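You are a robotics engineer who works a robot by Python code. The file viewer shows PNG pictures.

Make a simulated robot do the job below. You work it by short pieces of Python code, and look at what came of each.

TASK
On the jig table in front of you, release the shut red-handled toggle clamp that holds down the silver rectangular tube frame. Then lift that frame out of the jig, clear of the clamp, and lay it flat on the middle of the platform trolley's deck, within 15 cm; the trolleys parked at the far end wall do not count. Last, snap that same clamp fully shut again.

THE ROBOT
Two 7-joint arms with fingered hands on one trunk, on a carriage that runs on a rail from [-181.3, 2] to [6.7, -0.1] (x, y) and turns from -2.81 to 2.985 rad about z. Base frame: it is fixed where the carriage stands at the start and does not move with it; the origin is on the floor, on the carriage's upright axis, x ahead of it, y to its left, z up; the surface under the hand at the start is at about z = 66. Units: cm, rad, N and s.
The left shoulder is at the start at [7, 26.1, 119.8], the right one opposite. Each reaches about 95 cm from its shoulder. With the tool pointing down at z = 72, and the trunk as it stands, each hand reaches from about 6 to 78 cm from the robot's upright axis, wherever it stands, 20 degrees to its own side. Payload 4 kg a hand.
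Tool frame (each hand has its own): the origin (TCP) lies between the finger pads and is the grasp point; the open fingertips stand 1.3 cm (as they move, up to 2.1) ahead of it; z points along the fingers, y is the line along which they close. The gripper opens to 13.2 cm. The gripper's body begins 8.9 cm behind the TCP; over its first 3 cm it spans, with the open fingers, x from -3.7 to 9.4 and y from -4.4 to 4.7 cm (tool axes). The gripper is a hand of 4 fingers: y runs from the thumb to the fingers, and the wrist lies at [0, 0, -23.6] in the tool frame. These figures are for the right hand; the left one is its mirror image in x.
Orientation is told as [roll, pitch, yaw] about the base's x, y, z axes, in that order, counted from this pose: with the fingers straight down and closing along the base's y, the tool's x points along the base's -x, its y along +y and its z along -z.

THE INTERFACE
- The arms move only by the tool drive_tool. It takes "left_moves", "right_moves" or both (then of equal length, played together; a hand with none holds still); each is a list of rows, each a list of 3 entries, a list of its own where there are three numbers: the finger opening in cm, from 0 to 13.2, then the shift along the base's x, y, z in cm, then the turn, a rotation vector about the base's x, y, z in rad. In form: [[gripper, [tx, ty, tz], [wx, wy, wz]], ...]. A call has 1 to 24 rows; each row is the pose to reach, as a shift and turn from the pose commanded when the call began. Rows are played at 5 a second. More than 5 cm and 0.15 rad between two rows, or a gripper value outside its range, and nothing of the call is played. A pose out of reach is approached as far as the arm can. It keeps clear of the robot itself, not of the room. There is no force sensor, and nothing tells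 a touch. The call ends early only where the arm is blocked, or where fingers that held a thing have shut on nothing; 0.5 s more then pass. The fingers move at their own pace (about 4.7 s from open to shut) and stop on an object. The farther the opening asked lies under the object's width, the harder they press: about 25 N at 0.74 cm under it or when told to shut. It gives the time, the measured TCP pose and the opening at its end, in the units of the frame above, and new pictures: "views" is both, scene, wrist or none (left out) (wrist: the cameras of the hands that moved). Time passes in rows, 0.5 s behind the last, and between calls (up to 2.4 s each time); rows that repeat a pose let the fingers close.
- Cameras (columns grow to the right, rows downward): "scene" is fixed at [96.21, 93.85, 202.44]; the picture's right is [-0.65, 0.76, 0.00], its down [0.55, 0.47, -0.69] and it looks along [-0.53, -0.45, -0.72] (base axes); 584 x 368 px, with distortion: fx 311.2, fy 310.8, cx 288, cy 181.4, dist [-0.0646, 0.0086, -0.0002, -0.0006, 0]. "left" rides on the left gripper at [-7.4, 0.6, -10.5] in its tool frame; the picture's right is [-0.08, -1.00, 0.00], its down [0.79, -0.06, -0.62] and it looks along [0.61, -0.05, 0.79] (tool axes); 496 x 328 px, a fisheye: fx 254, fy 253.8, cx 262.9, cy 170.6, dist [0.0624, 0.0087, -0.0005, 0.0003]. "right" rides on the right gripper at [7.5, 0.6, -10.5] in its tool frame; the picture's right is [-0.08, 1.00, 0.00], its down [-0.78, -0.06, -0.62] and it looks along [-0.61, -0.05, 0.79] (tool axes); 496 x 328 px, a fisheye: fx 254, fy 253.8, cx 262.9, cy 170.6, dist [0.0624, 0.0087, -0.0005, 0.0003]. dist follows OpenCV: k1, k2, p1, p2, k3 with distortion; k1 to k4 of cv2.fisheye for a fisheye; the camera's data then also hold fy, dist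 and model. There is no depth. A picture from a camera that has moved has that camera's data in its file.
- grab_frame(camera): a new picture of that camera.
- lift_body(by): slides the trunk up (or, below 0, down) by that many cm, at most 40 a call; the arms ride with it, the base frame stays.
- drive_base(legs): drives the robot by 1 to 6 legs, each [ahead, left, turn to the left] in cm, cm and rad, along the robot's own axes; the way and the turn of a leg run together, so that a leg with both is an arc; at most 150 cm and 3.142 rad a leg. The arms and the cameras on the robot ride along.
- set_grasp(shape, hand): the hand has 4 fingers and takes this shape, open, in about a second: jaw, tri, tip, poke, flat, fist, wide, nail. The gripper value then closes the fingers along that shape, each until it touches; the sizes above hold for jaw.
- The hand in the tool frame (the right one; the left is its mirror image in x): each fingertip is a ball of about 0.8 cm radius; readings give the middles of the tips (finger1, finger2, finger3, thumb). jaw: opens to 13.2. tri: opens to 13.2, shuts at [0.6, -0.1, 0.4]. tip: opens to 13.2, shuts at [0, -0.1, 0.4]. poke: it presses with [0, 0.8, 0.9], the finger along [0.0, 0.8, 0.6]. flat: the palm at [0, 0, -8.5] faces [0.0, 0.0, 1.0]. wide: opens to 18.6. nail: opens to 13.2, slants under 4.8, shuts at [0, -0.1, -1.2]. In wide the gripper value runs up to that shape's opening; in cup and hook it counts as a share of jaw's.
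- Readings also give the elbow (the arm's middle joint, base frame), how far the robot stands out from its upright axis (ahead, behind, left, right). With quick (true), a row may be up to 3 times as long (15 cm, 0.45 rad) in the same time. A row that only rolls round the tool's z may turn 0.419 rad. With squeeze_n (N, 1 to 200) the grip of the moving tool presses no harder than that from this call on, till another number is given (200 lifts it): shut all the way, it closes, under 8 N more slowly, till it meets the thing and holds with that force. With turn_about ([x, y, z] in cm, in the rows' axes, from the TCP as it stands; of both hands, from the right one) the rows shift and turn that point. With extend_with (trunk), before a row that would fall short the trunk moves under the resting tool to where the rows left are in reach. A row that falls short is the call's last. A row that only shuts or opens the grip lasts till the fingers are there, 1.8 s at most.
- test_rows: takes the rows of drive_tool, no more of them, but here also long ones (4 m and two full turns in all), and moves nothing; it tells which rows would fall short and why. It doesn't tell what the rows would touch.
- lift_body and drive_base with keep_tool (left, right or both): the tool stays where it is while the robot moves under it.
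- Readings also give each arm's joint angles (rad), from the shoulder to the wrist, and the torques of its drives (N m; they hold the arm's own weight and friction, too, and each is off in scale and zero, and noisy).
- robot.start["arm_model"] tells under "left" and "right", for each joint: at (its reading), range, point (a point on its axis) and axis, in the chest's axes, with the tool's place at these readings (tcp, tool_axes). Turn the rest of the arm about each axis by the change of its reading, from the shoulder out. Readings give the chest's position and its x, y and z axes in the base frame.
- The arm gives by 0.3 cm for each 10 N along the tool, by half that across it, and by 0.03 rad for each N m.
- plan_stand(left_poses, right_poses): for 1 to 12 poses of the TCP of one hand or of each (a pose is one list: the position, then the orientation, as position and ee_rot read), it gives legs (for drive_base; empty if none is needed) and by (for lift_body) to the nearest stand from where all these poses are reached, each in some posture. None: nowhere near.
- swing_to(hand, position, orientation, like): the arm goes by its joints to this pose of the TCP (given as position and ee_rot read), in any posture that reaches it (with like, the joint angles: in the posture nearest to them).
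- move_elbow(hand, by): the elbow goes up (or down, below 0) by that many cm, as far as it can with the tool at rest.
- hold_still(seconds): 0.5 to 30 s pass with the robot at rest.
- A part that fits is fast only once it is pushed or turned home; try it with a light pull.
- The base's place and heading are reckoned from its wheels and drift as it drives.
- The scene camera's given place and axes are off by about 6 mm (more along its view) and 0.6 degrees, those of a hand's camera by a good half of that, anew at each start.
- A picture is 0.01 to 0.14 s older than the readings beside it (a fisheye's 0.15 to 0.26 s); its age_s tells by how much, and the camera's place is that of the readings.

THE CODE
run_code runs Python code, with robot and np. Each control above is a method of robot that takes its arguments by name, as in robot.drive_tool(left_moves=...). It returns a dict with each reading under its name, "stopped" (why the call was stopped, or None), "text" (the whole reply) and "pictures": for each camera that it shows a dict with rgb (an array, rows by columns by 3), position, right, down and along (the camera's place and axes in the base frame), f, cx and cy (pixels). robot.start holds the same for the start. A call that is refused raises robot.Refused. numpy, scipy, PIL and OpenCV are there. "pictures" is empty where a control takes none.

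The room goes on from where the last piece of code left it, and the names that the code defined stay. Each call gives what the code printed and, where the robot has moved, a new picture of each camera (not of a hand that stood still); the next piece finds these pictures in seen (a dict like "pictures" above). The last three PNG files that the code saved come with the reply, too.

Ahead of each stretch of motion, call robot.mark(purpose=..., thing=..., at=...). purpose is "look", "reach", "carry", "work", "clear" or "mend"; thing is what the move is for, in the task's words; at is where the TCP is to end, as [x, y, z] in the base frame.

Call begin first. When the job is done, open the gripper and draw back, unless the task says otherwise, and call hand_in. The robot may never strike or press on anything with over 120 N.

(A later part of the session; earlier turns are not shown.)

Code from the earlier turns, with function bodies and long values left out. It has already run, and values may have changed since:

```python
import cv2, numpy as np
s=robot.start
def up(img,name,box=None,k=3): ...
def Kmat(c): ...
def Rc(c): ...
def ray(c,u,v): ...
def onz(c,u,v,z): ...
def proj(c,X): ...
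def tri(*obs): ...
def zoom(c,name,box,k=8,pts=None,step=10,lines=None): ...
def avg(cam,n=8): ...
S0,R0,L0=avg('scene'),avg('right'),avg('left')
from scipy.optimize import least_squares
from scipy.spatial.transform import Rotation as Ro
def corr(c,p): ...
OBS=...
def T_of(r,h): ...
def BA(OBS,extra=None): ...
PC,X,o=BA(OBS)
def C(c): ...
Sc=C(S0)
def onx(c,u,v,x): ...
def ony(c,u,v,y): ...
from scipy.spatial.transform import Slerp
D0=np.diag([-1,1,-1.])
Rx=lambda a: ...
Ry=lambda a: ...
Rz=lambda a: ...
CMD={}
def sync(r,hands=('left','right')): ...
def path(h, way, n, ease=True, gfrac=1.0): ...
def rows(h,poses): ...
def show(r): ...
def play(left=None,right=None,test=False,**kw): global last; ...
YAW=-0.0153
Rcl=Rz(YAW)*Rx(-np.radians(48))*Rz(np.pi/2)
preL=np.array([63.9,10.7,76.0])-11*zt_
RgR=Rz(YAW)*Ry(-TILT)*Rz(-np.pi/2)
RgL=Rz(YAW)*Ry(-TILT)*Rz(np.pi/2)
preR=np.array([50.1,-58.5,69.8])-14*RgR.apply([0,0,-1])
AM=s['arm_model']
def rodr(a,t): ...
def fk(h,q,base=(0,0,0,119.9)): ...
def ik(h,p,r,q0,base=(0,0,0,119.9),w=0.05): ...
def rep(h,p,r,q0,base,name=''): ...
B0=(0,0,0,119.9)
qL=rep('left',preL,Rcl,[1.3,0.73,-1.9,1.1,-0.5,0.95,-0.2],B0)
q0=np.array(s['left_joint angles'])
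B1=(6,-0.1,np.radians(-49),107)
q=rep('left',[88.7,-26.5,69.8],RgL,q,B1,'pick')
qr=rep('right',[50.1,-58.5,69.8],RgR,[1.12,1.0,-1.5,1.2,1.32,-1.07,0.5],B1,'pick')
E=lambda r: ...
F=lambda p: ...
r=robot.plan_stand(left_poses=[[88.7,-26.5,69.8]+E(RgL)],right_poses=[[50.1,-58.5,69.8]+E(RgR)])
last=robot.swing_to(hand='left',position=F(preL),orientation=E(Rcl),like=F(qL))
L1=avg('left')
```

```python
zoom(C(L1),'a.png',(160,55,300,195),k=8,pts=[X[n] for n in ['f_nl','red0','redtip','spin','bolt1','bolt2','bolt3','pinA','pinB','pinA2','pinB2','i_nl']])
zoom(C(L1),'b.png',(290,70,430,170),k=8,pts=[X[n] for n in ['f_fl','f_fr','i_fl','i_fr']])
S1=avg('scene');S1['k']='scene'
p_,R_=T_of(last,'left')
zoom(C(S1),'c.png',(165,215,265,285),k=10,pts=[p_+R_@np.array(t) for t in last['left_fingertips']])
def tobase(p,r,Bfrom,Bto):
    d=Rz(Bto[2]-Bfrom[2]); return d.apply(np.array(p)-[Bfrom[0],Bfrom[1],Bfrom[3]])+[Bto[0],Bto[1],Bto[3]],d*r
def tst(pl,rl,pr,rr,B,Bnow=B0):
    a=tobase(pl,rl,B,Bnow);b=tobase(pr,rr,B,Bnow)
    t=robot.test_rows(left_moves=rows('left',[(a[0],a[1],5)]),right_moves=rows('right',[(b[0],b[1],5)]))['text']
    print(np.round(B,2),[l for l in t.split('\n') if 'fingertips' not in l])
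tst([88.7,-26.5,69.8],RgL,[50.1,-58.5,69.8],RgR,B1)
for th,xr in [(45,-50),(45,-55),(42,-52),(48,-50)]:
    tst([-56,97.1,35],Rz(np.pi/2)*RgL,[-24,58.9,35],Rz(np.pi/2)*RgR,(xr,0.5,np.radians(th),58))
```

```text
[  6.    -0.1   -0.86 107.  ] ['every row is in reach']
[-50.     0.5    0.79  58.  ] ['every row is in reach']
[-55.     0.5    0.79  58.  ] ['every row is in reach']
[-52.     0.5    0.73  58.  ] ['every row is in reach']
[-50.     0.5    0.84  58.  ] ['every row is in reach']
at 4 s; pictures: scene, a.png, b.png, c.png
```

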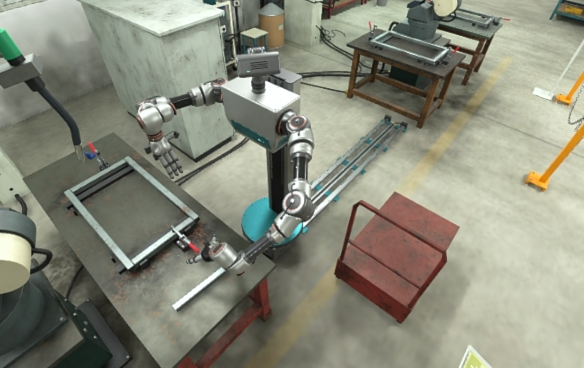

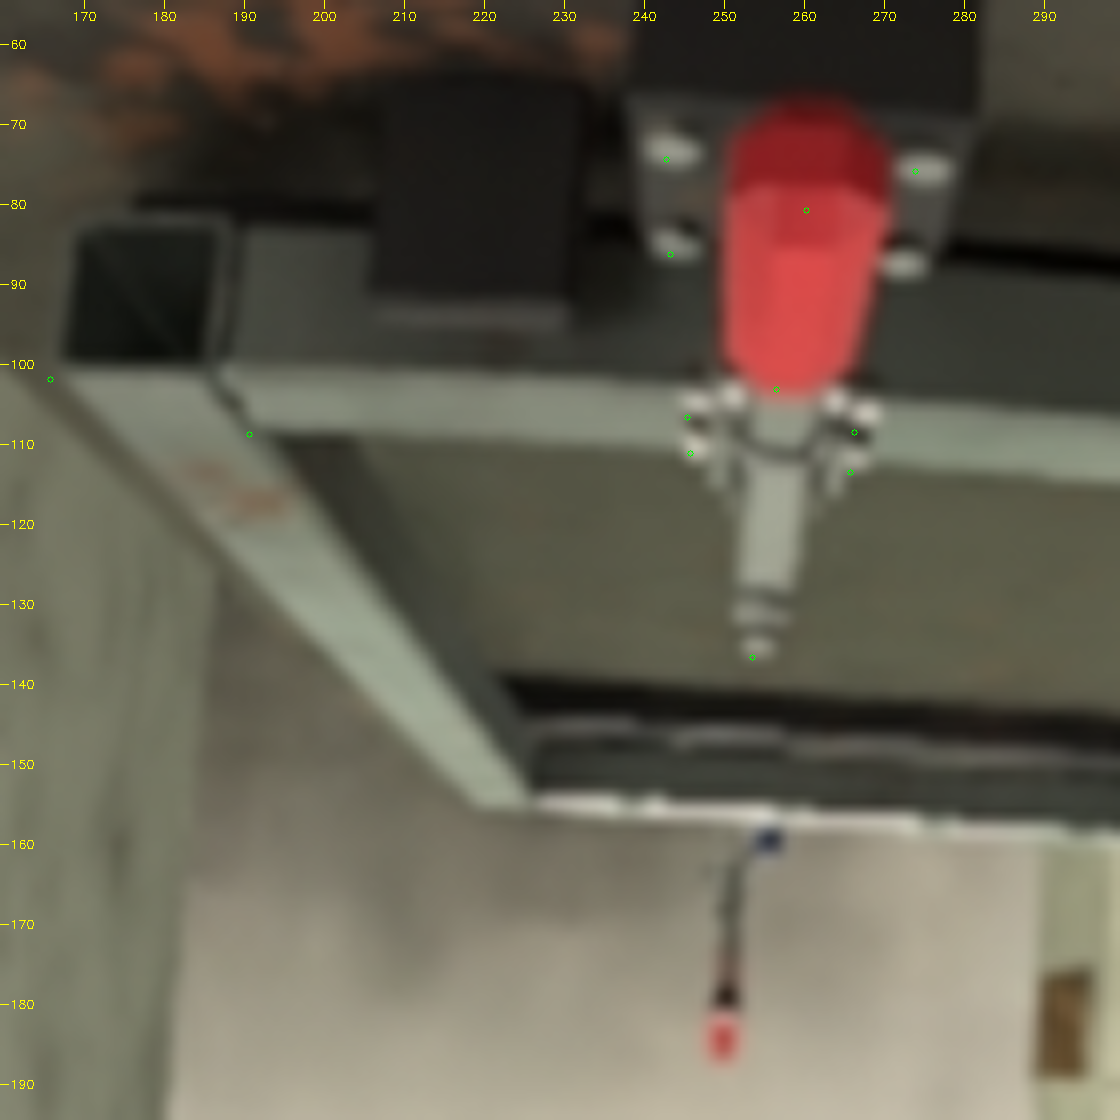

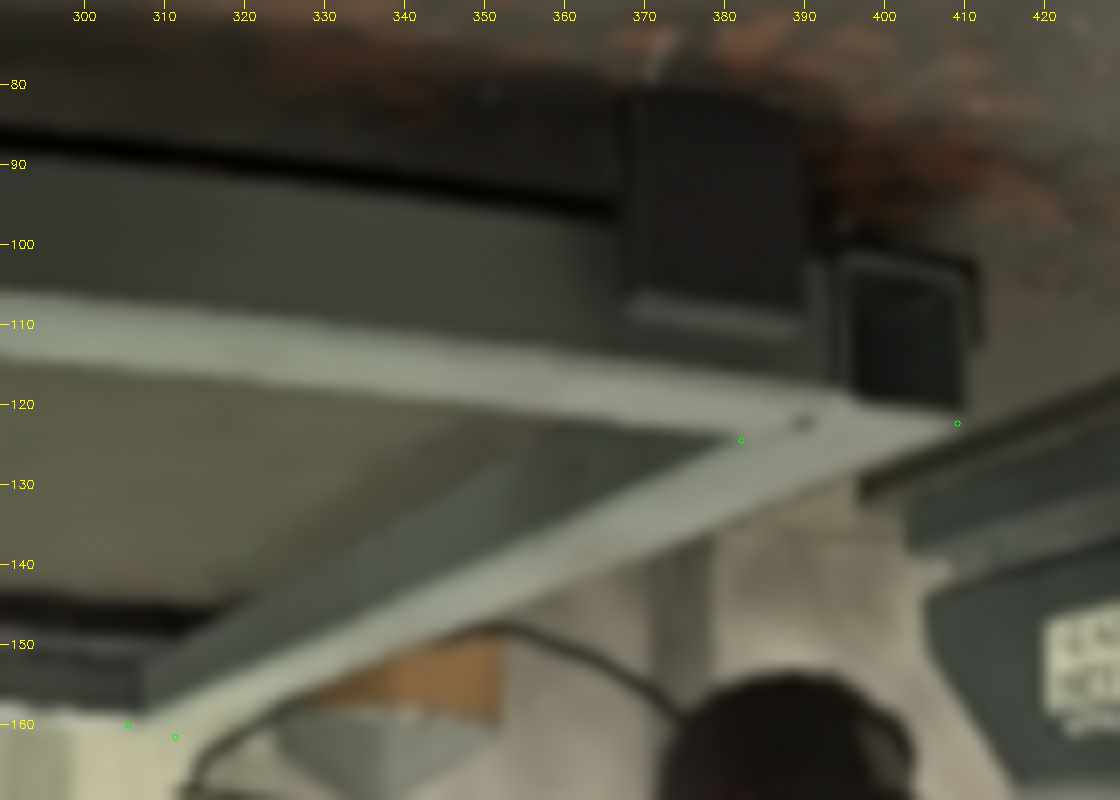

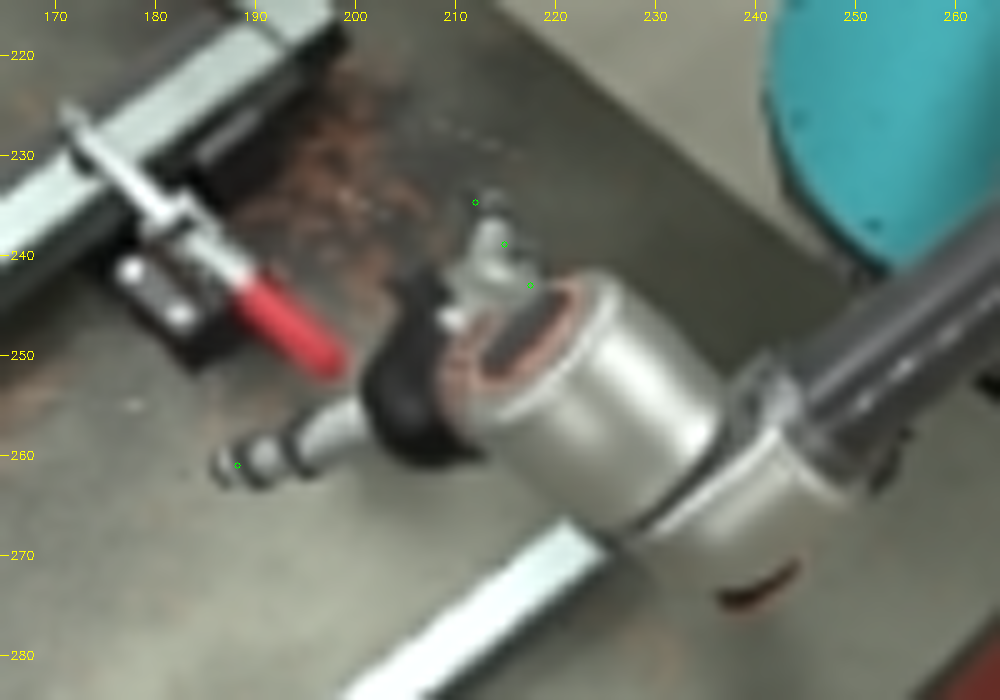

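```python
add={'f_nl':(166.7,100.3),'i_nl':(192,108.4),'spin':(254,135.5),'bolt1':(243.5,85.3),'bolt2':(243.3,73.2),'bolt3':(275,75.6),'pinA':(246,110),'pinB':(246,104.7),'pinA2':(266.7,111.5),'pinB2':(268,106),'f_fl':(410,121),'i_fl':(382,124),'i_fr':(307,159),'redtip':(260.5,77.5)}
for n,uv in add.items(): OBS[n].append((L1,)+uv)
OBS['f_nr']=[(S0,127.7,155.2),(L1,219,155.3)]
OBS['i_nr'].append((L1,225.5,153.7))
OBS['o_tip']=[(S0,89.3,143.3),(L1,249.6,185)]
OBS['o_pad']=[(S0,98,153),(L1,250.2,179)]
OBS['bolt4']=[(S0,177.7,241.5),(L1,272.2,87.4)]
PC,X,o=BA(OBS)
print(PC,np.sqrt(np.mean(o.fun**2)),np.abs(o.fun).max())
for n in X: print(n,X[n].round(2))
Sc=C(S0);c=C(L1)
print('tube bottom',ony(c,168.7,81,X['f_nl'][1]),'table',ony(c,208,63.5,-4.3),ony(c,240,40,3))
print('red end rim',ony(c,258,104.5,6.6),'tip lower',ony(c,260.5,66.5,13.2))
```

```text
[[ 0.004 -0.447  0.062 -0.004  0.012  0.001]
 [ 0.226 -0.104 -0.698 -0.003  0.001  0.001]
 [-0.074 -0.039  0.042  0.001  0.002 -0.005]] 0.38827759059132416 1.7524409700401693
f_nl [49.07 -5.85 71.92]
f_fl [90.76 -6.4  71.91]
f_fr [ 89.7  -79.26  71.93]
i_nr [ 51.62 -74.66  71.91]
i_fr [ 86.2  -75.14  71.91]
i_fl [ 87.02 -10.03  71.95]
i_nl [52.42 -9.43 71.97]
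red0 [63.73  6.62 75.8 ]
redtip [63.89 12.98 75.9 ]
spin [63.53 -7.7  76.62]
bolt1 [61.6  -2.13 70.43]
bolt2 [61.68  1.88 70.39]
bolt3 [65.75  1.88 70.44]
pinA [62.31 -0.17 74.74]
pinB [62.36  2.2  74.79]
pinC [62.96  4.21 75.25]
pinA2 [65.03 -0.2  74.77]
pinB2 [65.04  2.12 74.76]
tube1 [57.13 24.06 68.62]
tube2 [57.32 26.91 68.98]
tube3 [87.26 21.63 68.89]
tab [41.32 41.64 65.36]
tr_b [-72.81  56.75  33.32]
tr_f [ 0.84 55.57 32.43]
tr_h1 [-0.54 59.3  89.05]
tr_h2 [  0.3  101.23  88.88]
tr_x [-0.11 58.43 54.88]
sl1 [-62.43  15.8    3.28]
sl2 [-106.47   15.98    2.35]
sl3 [-149.89   16.86    2.12]
stud [15.86 15.83 21.3 ]
f_nr [ 48.04 -78.94  71.94]
o_tip [ 62.27 -91.26  84.28]
o_pad [ 62.4  -82.08  81.62]
bolt4 [65.7  -1.96 70.54]
tube bottom [48.925 -5.846 68.523] table [55.538 -4.3   66.046] [60.938  3.    66.116]
red end rim [63.824  6.6   76.129] tip lower [63.817 13.2   74.999]
at 4 s; pictures: none, as the robot has not moved
```

```python
Rg=Rz(YAW)*Rx(-np.radians(32))*Rz(np.pi/2)
zg=Rg.apply([0,0,-1]); HG=np.array([63.83,10.6,75.7])+0.5*zg
robot.mark(purpose='reach',thing='red handle of the shut toggle clamp',at=F(HG))
pl_=path('left',[(HG-4*zg,Rg,5.5),(HG,Rg,4.0)],17); pr_=path('right',[(preR,RgR,8.0)],17)
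r=play(pl_,pr_,test=True)
if 'short' not in r['text']:
    play(pl_,pr_)
    L2=avg('left');L2['k']='left';R2=avg('right');R2['k']='right'
    zoom(C(L2),'a.png',(0,0,496,328),k=3,step=20,pts=[X['redtip'],X['red0'],X['spin']])
    zoom(C(R2),'b.png',(0,0,496,328),k=3,step=20,pts=[X[n] for n in ['o_tip','o_pad','f_nr','i_nr','f_fr','i_fr']])
```

```text
every row is in reach
left fingertips at the last pose, as now bent (base frame): [[56.5, 12.1, 73.6], [56.4, 10.2, 74.9], [56.4, 8.2, 76.1], [71.4, 10.0, 74.9]]
right fingertips at the last pose, as now bent (base frame): [[55.1, -56.3, 84.4], [55.1, -58.6, 84.4], [55.1, -60.9, 84.4], [40.4, -58.4, 81.9]]
stopped: None t 7.8
left [63.91, 10.3, 75.2] [0.004, 0.561, 1.558] w 3.91 elbow [40.0, 40.52, 110.19] 
   q [1.325, 0.475, -2.026, 1.028, -0.77, 0.785, 0.099] 
   tau [21.42, 1.9, 5.43, -0.64, 1.27, -0.02, 0.04] 
   tips [[-2.32, 2.74, 0.52], [-0.04, 2.76, 0.43], [2.34, 2.73, 0.52], [0.02, -2.58, 0.33]]
right [47.61, -58.42, 83.49] [0.172, 0.003, -1.59] w 7.89 elbow [11.4, -63.13, 118.15] 
   q [1.213, 1.525, -1.597, 1.941, 1.325, -1.068, 0.499] 
   tau [15.19, 5.5, 5.97, 0.81, -1.06, 0.42, 0.05] 
   tips [[2.3, 4.77, 0.55], [0.03, 4.84, 0.45], [-2.31, 4.71, 0.49], [-0.04, -4.96, 0.4]]
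base [-0.05, -0.24, -0.002] chest [0.07, 0.05, 119.87] [-67.6, 26.4]
at 8 s; pictures: scene, right, left, a.png, b.png
```

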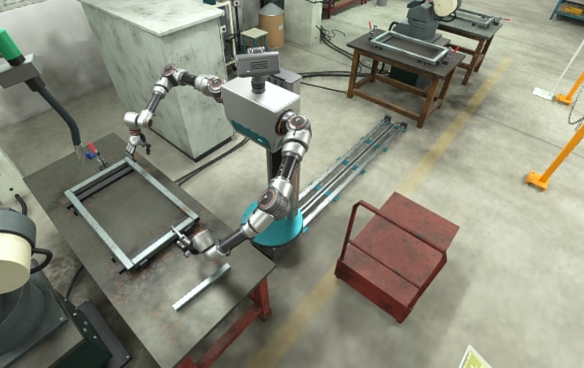

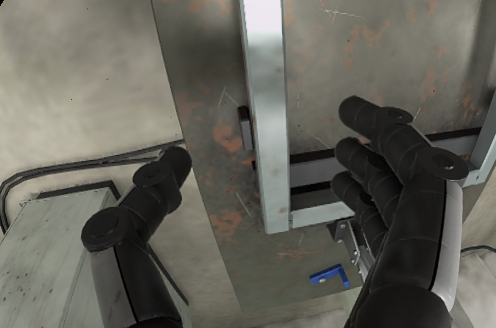

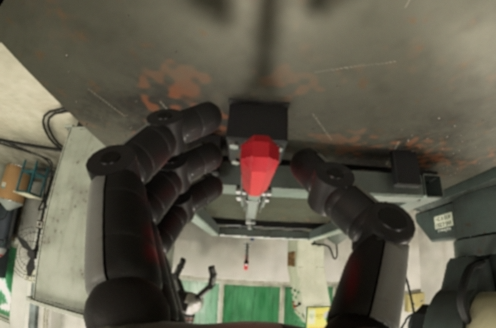

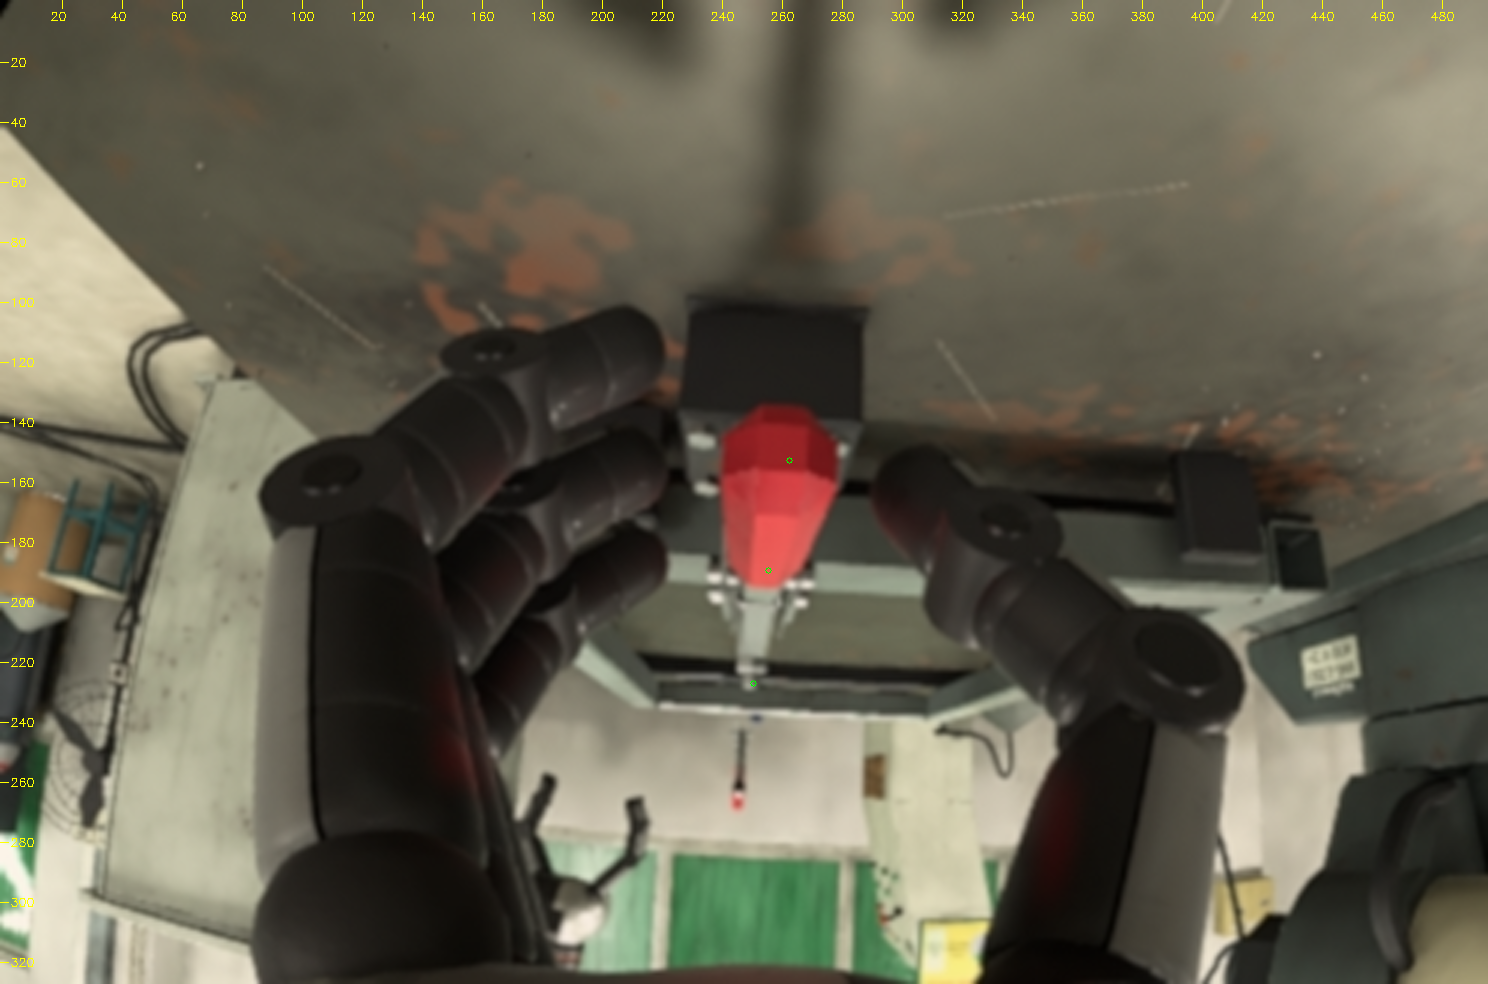

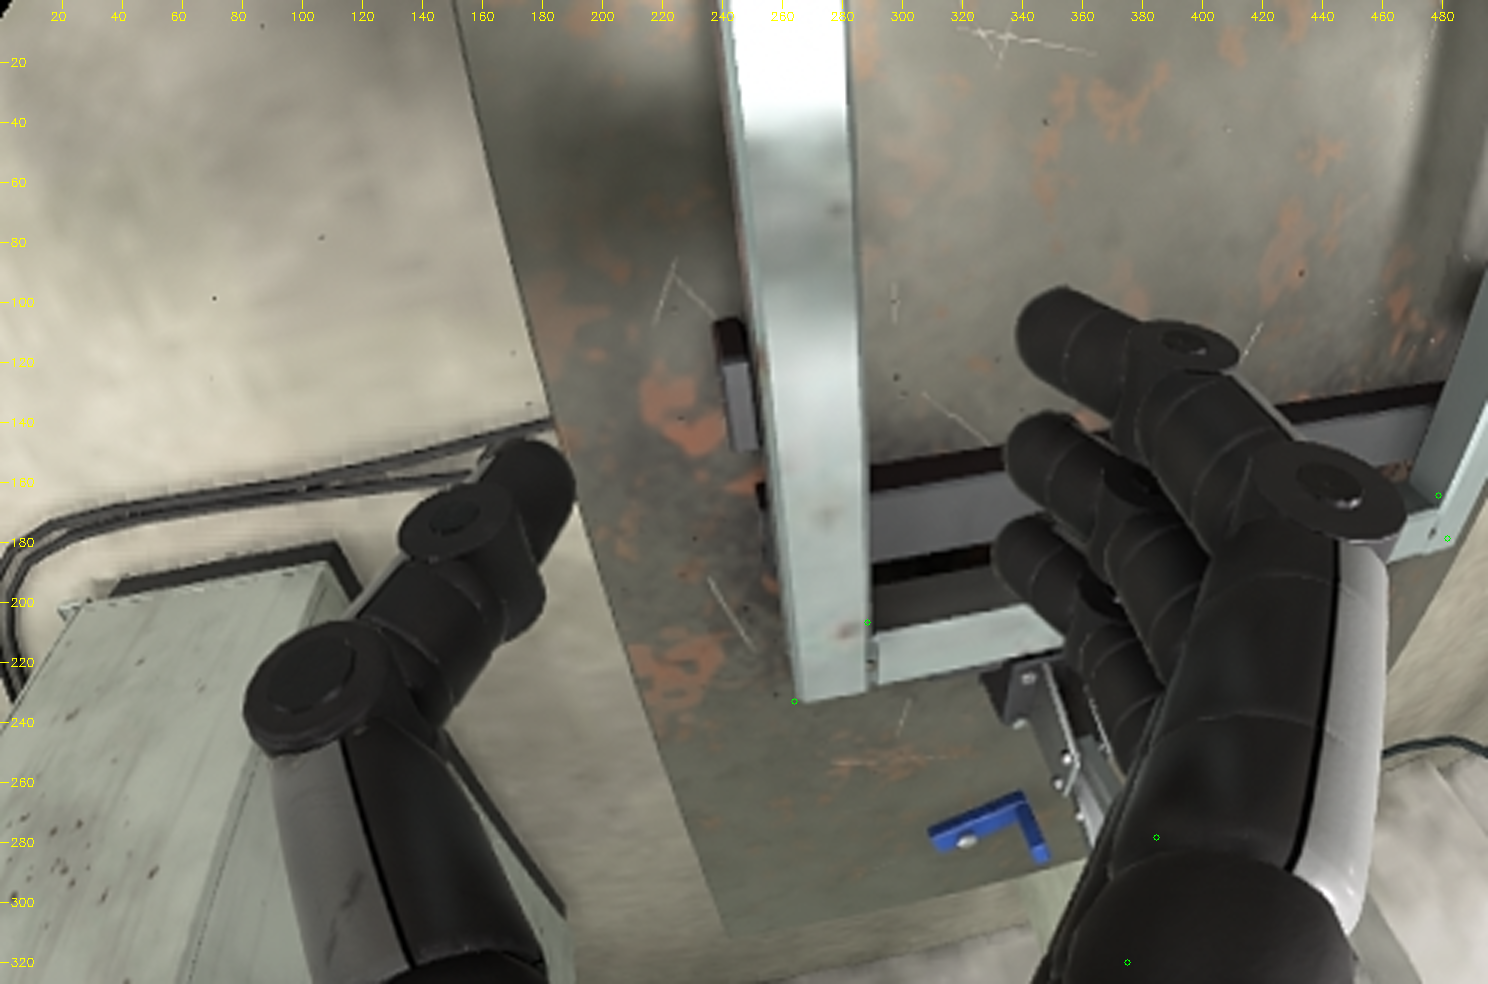

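```python
c=C(R2)
zoom(c,'a.png',(315,205,395,295),k=12,step=5)
print(onz(c,342,225,70.43),onz(c,339,240,70.43))
for x in (61.1,61.3): print([onx(c,*uv,x).round(2) for uv in [(354.8,252),(351.8,260.3)]])
for x in (61.7,61.9): print(onx(c,359,271.5,x))
print(tri((C(L2),259,153),(C(R0),375.5,84.3),(C(L1),260.5,77.5)))
```

```text
[ 60.693 -83.075  70.43 ] [ 60.699 -87.154  70.43 ]
[array([ 61.1 , -84.27,  75.15]), array([ 61.1 , -86.83,  75.05])]
[array([ 61.3 , -84.73,  74.89]), array([ 61.3 , -87.33,  74.79])]
[ 61.7   -87.565  76.973]
[ 61.9   -88.052  76.748]
(array([63.85, 13.  , 75.92]), [0.11, 0.08, 0.04])
at 8 s; pictures: a.png
```

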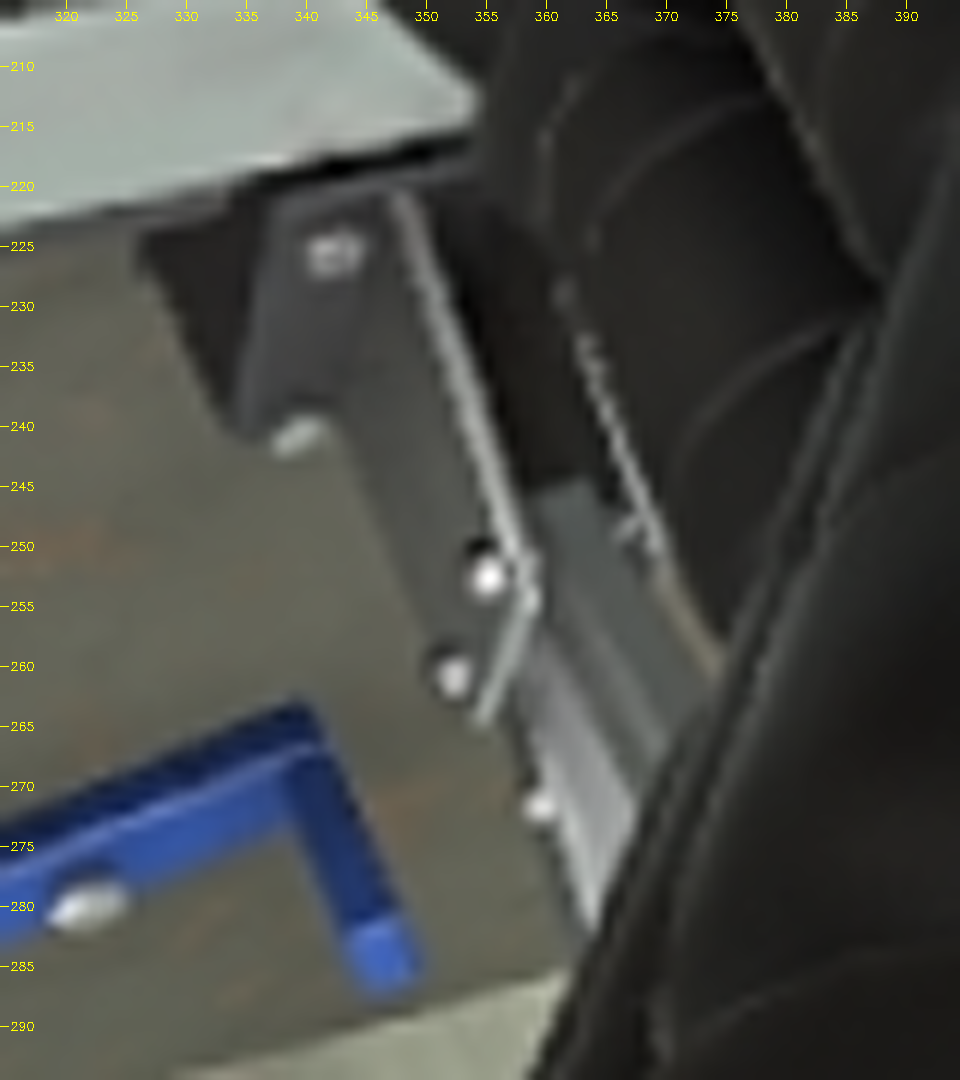

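```python
PIV=np.array([63.7,2.17,74.77]); AX=Rz(YAW).apply([1,0,0])
def arc(p0,r0,a,g):
    d=Ro.from_rotvec(AX*a); return (PIV+d.apply(p0-PIV),d*r0,g)
HG2=HG+[-0.05,0,0]
robot.mark(purpose='reach',thing='red handle of the shut toggle clamp',at=F(HG2))
r=play([(HG2,Rg,0)])
Lg=robot.grab_frame(camera='left')['pictures']['left'];Lg['k']='left'
zoom(Lg,'a.png',(120,60,400,280),k=4,step=20)
if 0.3<r['left_width']<2.6 and not r['stopped']:
    A=np.radians([2,5,9,14,20,27,34,41,48,54,59,62])
    ps=[arc(HG2,Rg,a,0) for a in A]
    robot.mark(purpose='work',thing='red-handled toggle clamp',at=F(ps[-1][0]))
    play(ps)
    L3=avg('left');L3['k']='left';S3=avg('scene');S3['k']='scene'
    zoom(C(L3),'b.png',(120,60,400,280),k=4,step=20)
    zoom(C(S3),'c.png',(130,180,230,270),k=10)
```

```text
stopped: None t 10.0
left [63.75, 10.4, 75.31] [0.001, 0.561, 1.552] w 0.88 elbow [39.85, 40.68, 110.02] 
   q [1.323, 0.476, -2.026, 1.03, -0.77, 0.785, 0.096] 
   tau [20.85, 1.98, 6.04, -0.89, 1.72, 0.22, 0.09] 
   tips [[-2.32, 0.08, 0.24], [0.01, 1.27, 0.5], [2.3, 1.27, 0.46], [0.07, -1.46, 0.27]]
right [47.7, -58.66, 83.61] [0.172, 0.003, -1.588] w 7.9 elbow [11.4, -63.13, 118.15] 
   q [1.215, 1.524, -1.595, 1.939, 1.325, -1.068, 0.497] 
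   tau [14.95, 5.08, 5.97, 0.39, -1.04, 0.48, -0.01] 
   tips [[2.3, 4.77, 0.55], [0.03, 4.84, 0.45], [-2.31, 4.71, 0.49], [0.04, -4.93, 0.4]]
base [-0.05, -0.24, -0.002] chest [0.09, 0.06, 119.86] [-67.6, 26.4]
stopped: stopped in row 9 (left hand): the held thing left the tool; the commanded pose is now the measured one t 12.2
left [63.89, 7.77, 80.72] [0.003, -0.195, 1.556] w 0.02 elbow [44.39, 25.74, 118.81] 
   q [1.592, 0.058, -2.21, 0.915, -1.285, 1.229, 0.789] 
   tau [22.62, -0.19, 4.58, -3.07, 1.02, 0.43, -0.04] 
   tips [[-2.26, 0.1, 0.32], [-0.02, 0.95, 0.64], [2.3, 0.11, 0.4], [0.06, -0.39, 0.2]]
right [47.68, -58.61, 83.6] [0.172, 0.001, -1.588] w 7.9 elbow [11.4, -63.13, 118.15] 
   q [1.213, 1.525, -1.597, 1.939, 1.325, -1.068, 0.497] 
   tau [15.5, 5.63, 5.91, 0.46, -1.03, 0.39, 0.02] 
   tips [[2.3, 4.77, 0.55], [0.03, 4.84, 0.45], [-2.31, 4.71, 0.49], [0.04, -4.93, 0.4]]
base [-0.05, -0.24, -0.002] chest [-0.04, -0.09, 119.86] [-67.6, 26.4]
time: 12.2
left_position: [63.89, 7.77, 80.72]
left_ee_rot: [0.003, -0.195, 1.556]
left_width: 0.02
left_shape: jaw
left_fingertips: [[-2.26, 0.1, 0.32], [-0.02, 0.95, 0.64], [2.3, 0.11, 0.4], [0.06, -0.39, 0.2]]
left_joint angles: [1.592, 0.058, -2.21, 0.915, -1.285, 1.229, 0.789]
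left_joint torques: [22.62, -0.19, 4.58, -3.07, 1.02, 0.43, -0.04]
left_elbow: [44.39, 25.74, 118.81]
right_position: [47.68, -58.61, 83.6]
right_ee_rot: [0.172, 0.001, -1.588]
right_width: 7.9
right_shape: jaw
right_fingertips: [[2.3, 4.77, 0.55], [0.03, 4.84, 0.45], [-2.31, 4.71, 0.49], [0.04, -4.93, 0.4]]
right_joint angles: [1.213, 1.525, -1.597, 1.939, 1.325, -1.068, 0.497]
right_joint torques: [15.5, 5.63, 5.91, 0.46, -1.03, 0.39, 0.02]
right_elbow: [11.4, -63.13, 118.15]
left joints allow a turn about the tool's z of: [3.665, -2.269]
trunk travel left (down, up): [-67.6, 26.4]
robot x, y, heading: [-0.05, -0.24, -0.002]
stands out: [73.8, 202.4, 34.3, 69.7]
chest position: [-0.04, -0.09, 119.86]
chest axes: [[1.0, 0.0001, -0.0004], [-0.0001, 1.0, -0.0007], [0.0004, 0.0007, 1.0]]
stopped in row 9 (left hand): the held thing left the tool; the commanded pose is now the measured one
at 12 s; pictures: scene, left, a.png, b.png, c.png
```

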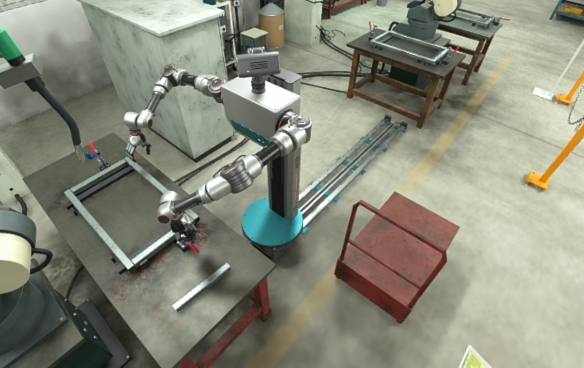

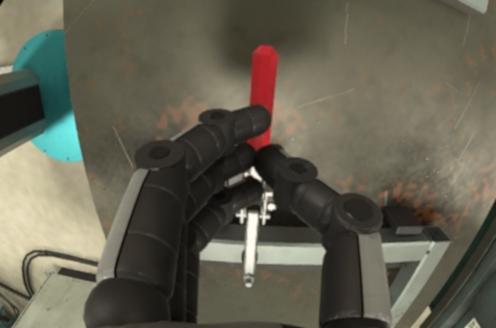

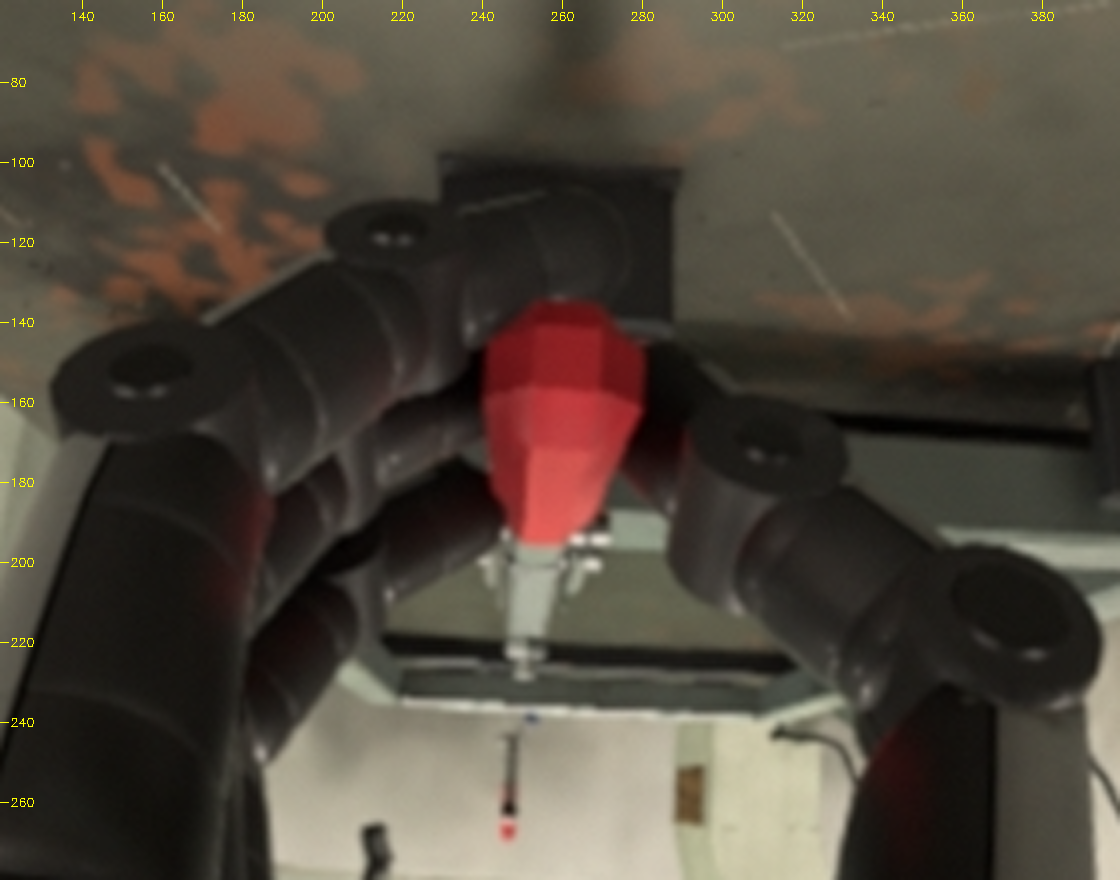

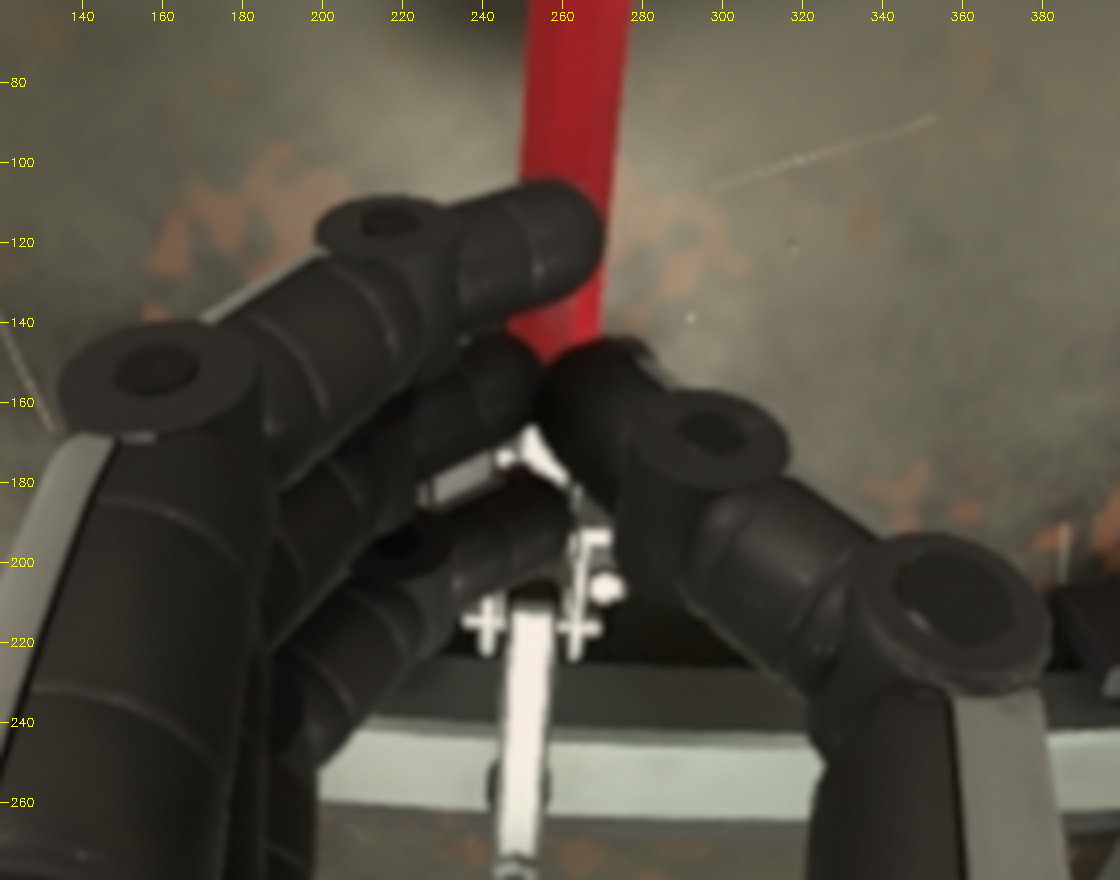

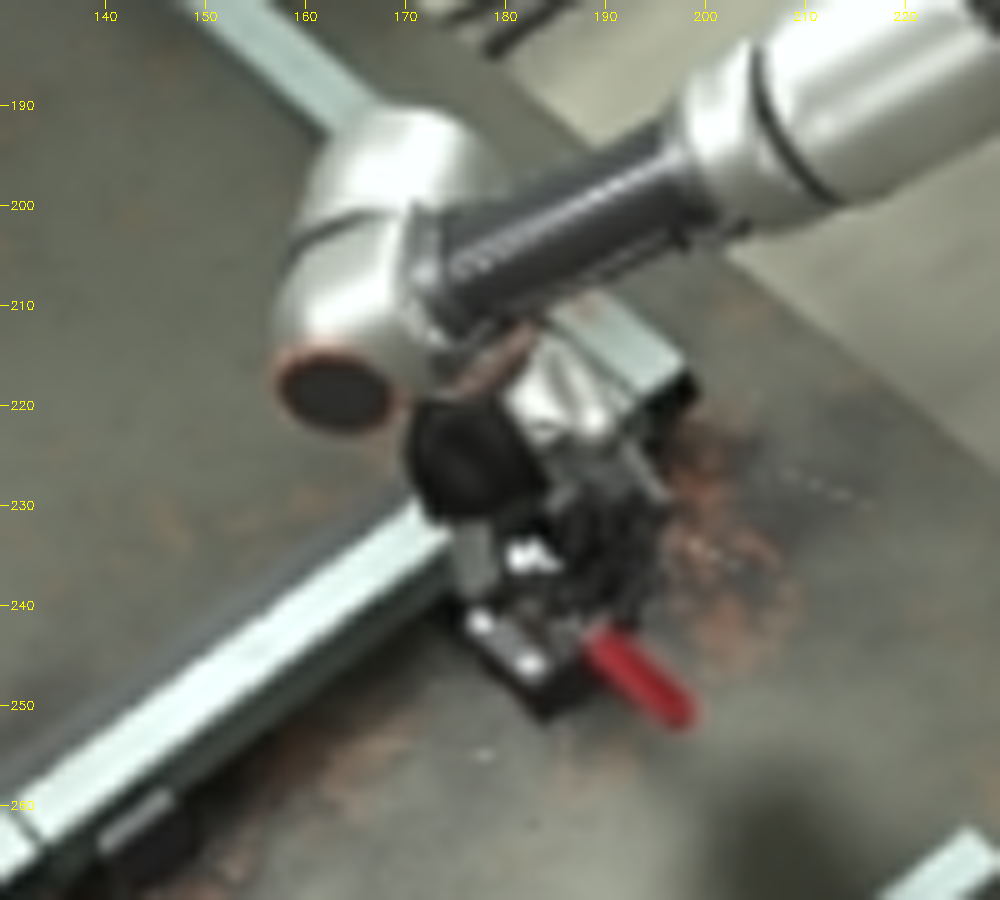

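```python
sync(last,['left']); CMD['left'][2]=0
c=C(L3); p_,R_=T_of(last,'left')
def intool(c,uv,x,p_,R_):
    o,d=ray(c,*uv); o=R_.T@(o-p_); d=R_.T@d; return o+d*(x-o[0])/d[0]
print('tip',intool(c,(256,119),-2.3,p_,R_),'dip',intool(c,(217,115),-3.2,p_,R_),'pip',intool(c,(158,152),-3.3,p_,R_))
print('thumb',intool(c,(270,160),0,p_,R_),intool(c,(297,168),-1,p_,R_),intool(c,(358,209),-1.1,p_,R_))
zoom(c,'a.png',(150,20,380,310),k=4,step=20,pts=[X[n] for n in ['redtip','spin','pinA','pinA2','pinB2']])
RC=Rz(YAW)*Ry(-np.radians(55))
def toolpt(r,v): return r.apply(D0@np.array(v,float))
# handle axis point (y=12.3) should sit at tool (-2.3-1.8, 2.3, -1.2) at contact
HC=np.array([63.85,12.3,75.85])-toolpt(RC,[-4.1,2.3,-1.2])
print('contact TCP',HC,'low tip',HC+toolpt(RC,[2.3,0,0.4]),'wrist',HC+toolpt(RC,[0,0,-23.6]))
q=np.array(last['left_joint angles'])
for a in (0,20,40,62):
    p,r_,_=arc(HC,RC,np.radians(a),0); q=rep('left',p,r_,q,B0,str(a))
```

```text
tip [-2.3    0.347  0.859] dip [-3.2    2.092 -0.773] pip [-3.3    3.671 -3.994]
thumb [ 0.    -0.581  0.542] [-1.   -1.73 -1.37] [-1.1   -4.008 -4.031]
contact TCP [62.446 10.021 71.803] low tip [61.455 10.036 69.69 ] wrist [43.117 10.317 85.34 ]
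0 left q [ 1.54 -0.02 -2.56  1.59 -2.79  1.12  0.91] err 0.00 sh [  7.  26. 120.] elb [ 44.  24. 116.] wr [43. 10. 85.] d 52.4
20 left q [ 1.59 -0.12 -2.56  1.54 -2.54  1.24  0.55] err 0.00 sh [  7.  26. 120.] elb [ 44.  20. 118.] wr [43.  6. 87.] d 52.4
40 left q [ 1.59 -0.22 -2.56  1.45 -2.37  1.4   0.22] err 0.00 sh [  7.  26. 120.] elb [ 43.  16. 118.] wr [43.  2. 88.] d 54.0
62 left q [ 1.53 -0.32 -2.56  1.3  -2.3   1.6  -0.15] err 0.00 sh [  7.  26. 120.] elb [ 42.  13. 116.] wr [43. -3. 87.] d 57.0
at 12 s; pictures: a.png
```

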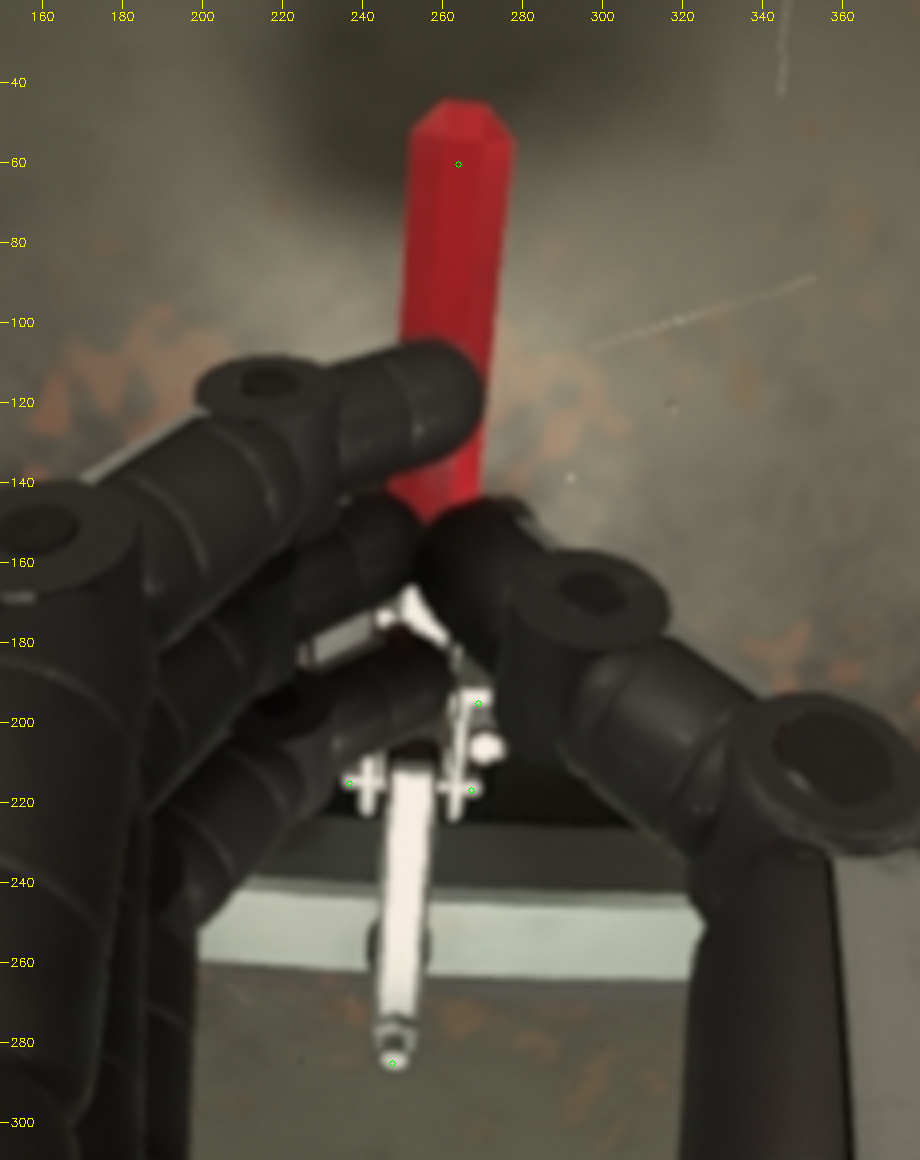

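```python
RC=Rz(YAW)*Ry(-np.radians(60))
HC=np.array([63.85,12.3,75.85])-toolpt(RC,[-4.1,2.6,-1.8])
U1=HC+toolpt(RC,[0.6,0,0]); U0=U1+toolpt(RC,[0,0,-5.5])
print(HC,U1,U0,'low tip',U1+toolpt(RC,[2.3,0,0.6]),'wrist',U1+toolpt(RC,[0,0,-23.6]))
mid=Slerp([0,1],Ro.concatenate([CMD['left'][1],RC]))(0.6)
pl_=path('left',[(np.array([58,9,80.5]),mid,0),(U0,RC,0),(U1,RC,0)],19)
A=np.radians([0,15,30,45,62])
r=play(pl_+[arc(HC,RC,a,0) for a in A],test=True)
if 'short' not in r['text']:
    robot.mark(purpose='mend',thing='red handle of the shut toggle clamp',at=F(U1))
    play(pl_)
    L4=avg('left');L4['k']='left'
    zoom(C(L4),'a.png',(0,0,496,328),k=3,step=20,pts=[X[n] for n in ['redtip','spin','pinA','pinB','pinC']])
```

```text
[63.319  9.708 71.399] [63.019  9.712 70.88 ] [58.257  9.785 73.63 ] low tip [62.389  9.722 68.588] wrist [42.583 10.025 82.68 ]
every row is in reach
left fingertips at the last pose, as now bent (base frame): [[64.6, 7.2, 80.8], [63.7, 9.4, 80.5], [62.4, 10.7, 78.9], [63.3, 8.6, 79.5]]
stopped: None t 16.7
left [62.92, 9.51, 70.96] [0.0, -1.043, -0.012] w 0.02 elbow [43.72, 22.85, 114.01] 
   q [1.473, -0.04, -2.557, 1.545, -2.869, 1.206, 0.937] 
   tau [18.88, 0.52, 3.41, -0.7, -0.37, 1.02, 0.02] 
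   tips [[-2.34, 0.16, 0.51], [-0.02, 0.95, 0.64], [2.37, 0.24, 0.48], [0.01, -0.63, 0.24]]
right [47.75, -58.59, 83.64] [0.172, 0.003, -1.588] w 7.9 elbow [11.57, -63.27, 118.17] 
   q [1.213, 1.524, -1.599, 1.939, 1.323, -1.065, 0.497] 
   tau [14.77, 4.93, 5.9, 0.39, -1.02, 0.53, 0.0] 
   tips [[2.3, 4.77, 0.55], [0.03, 4.84, 0.45], [-2.31, 4.71, 0.49], [0.04, -4.93, 0.4]]
base [-0.05, -0.24, -0.002] chest [-0.02, 0.09, 119.97] [-67.6, 26.4]
at 17 s; pictures: scene, left, a.png
```

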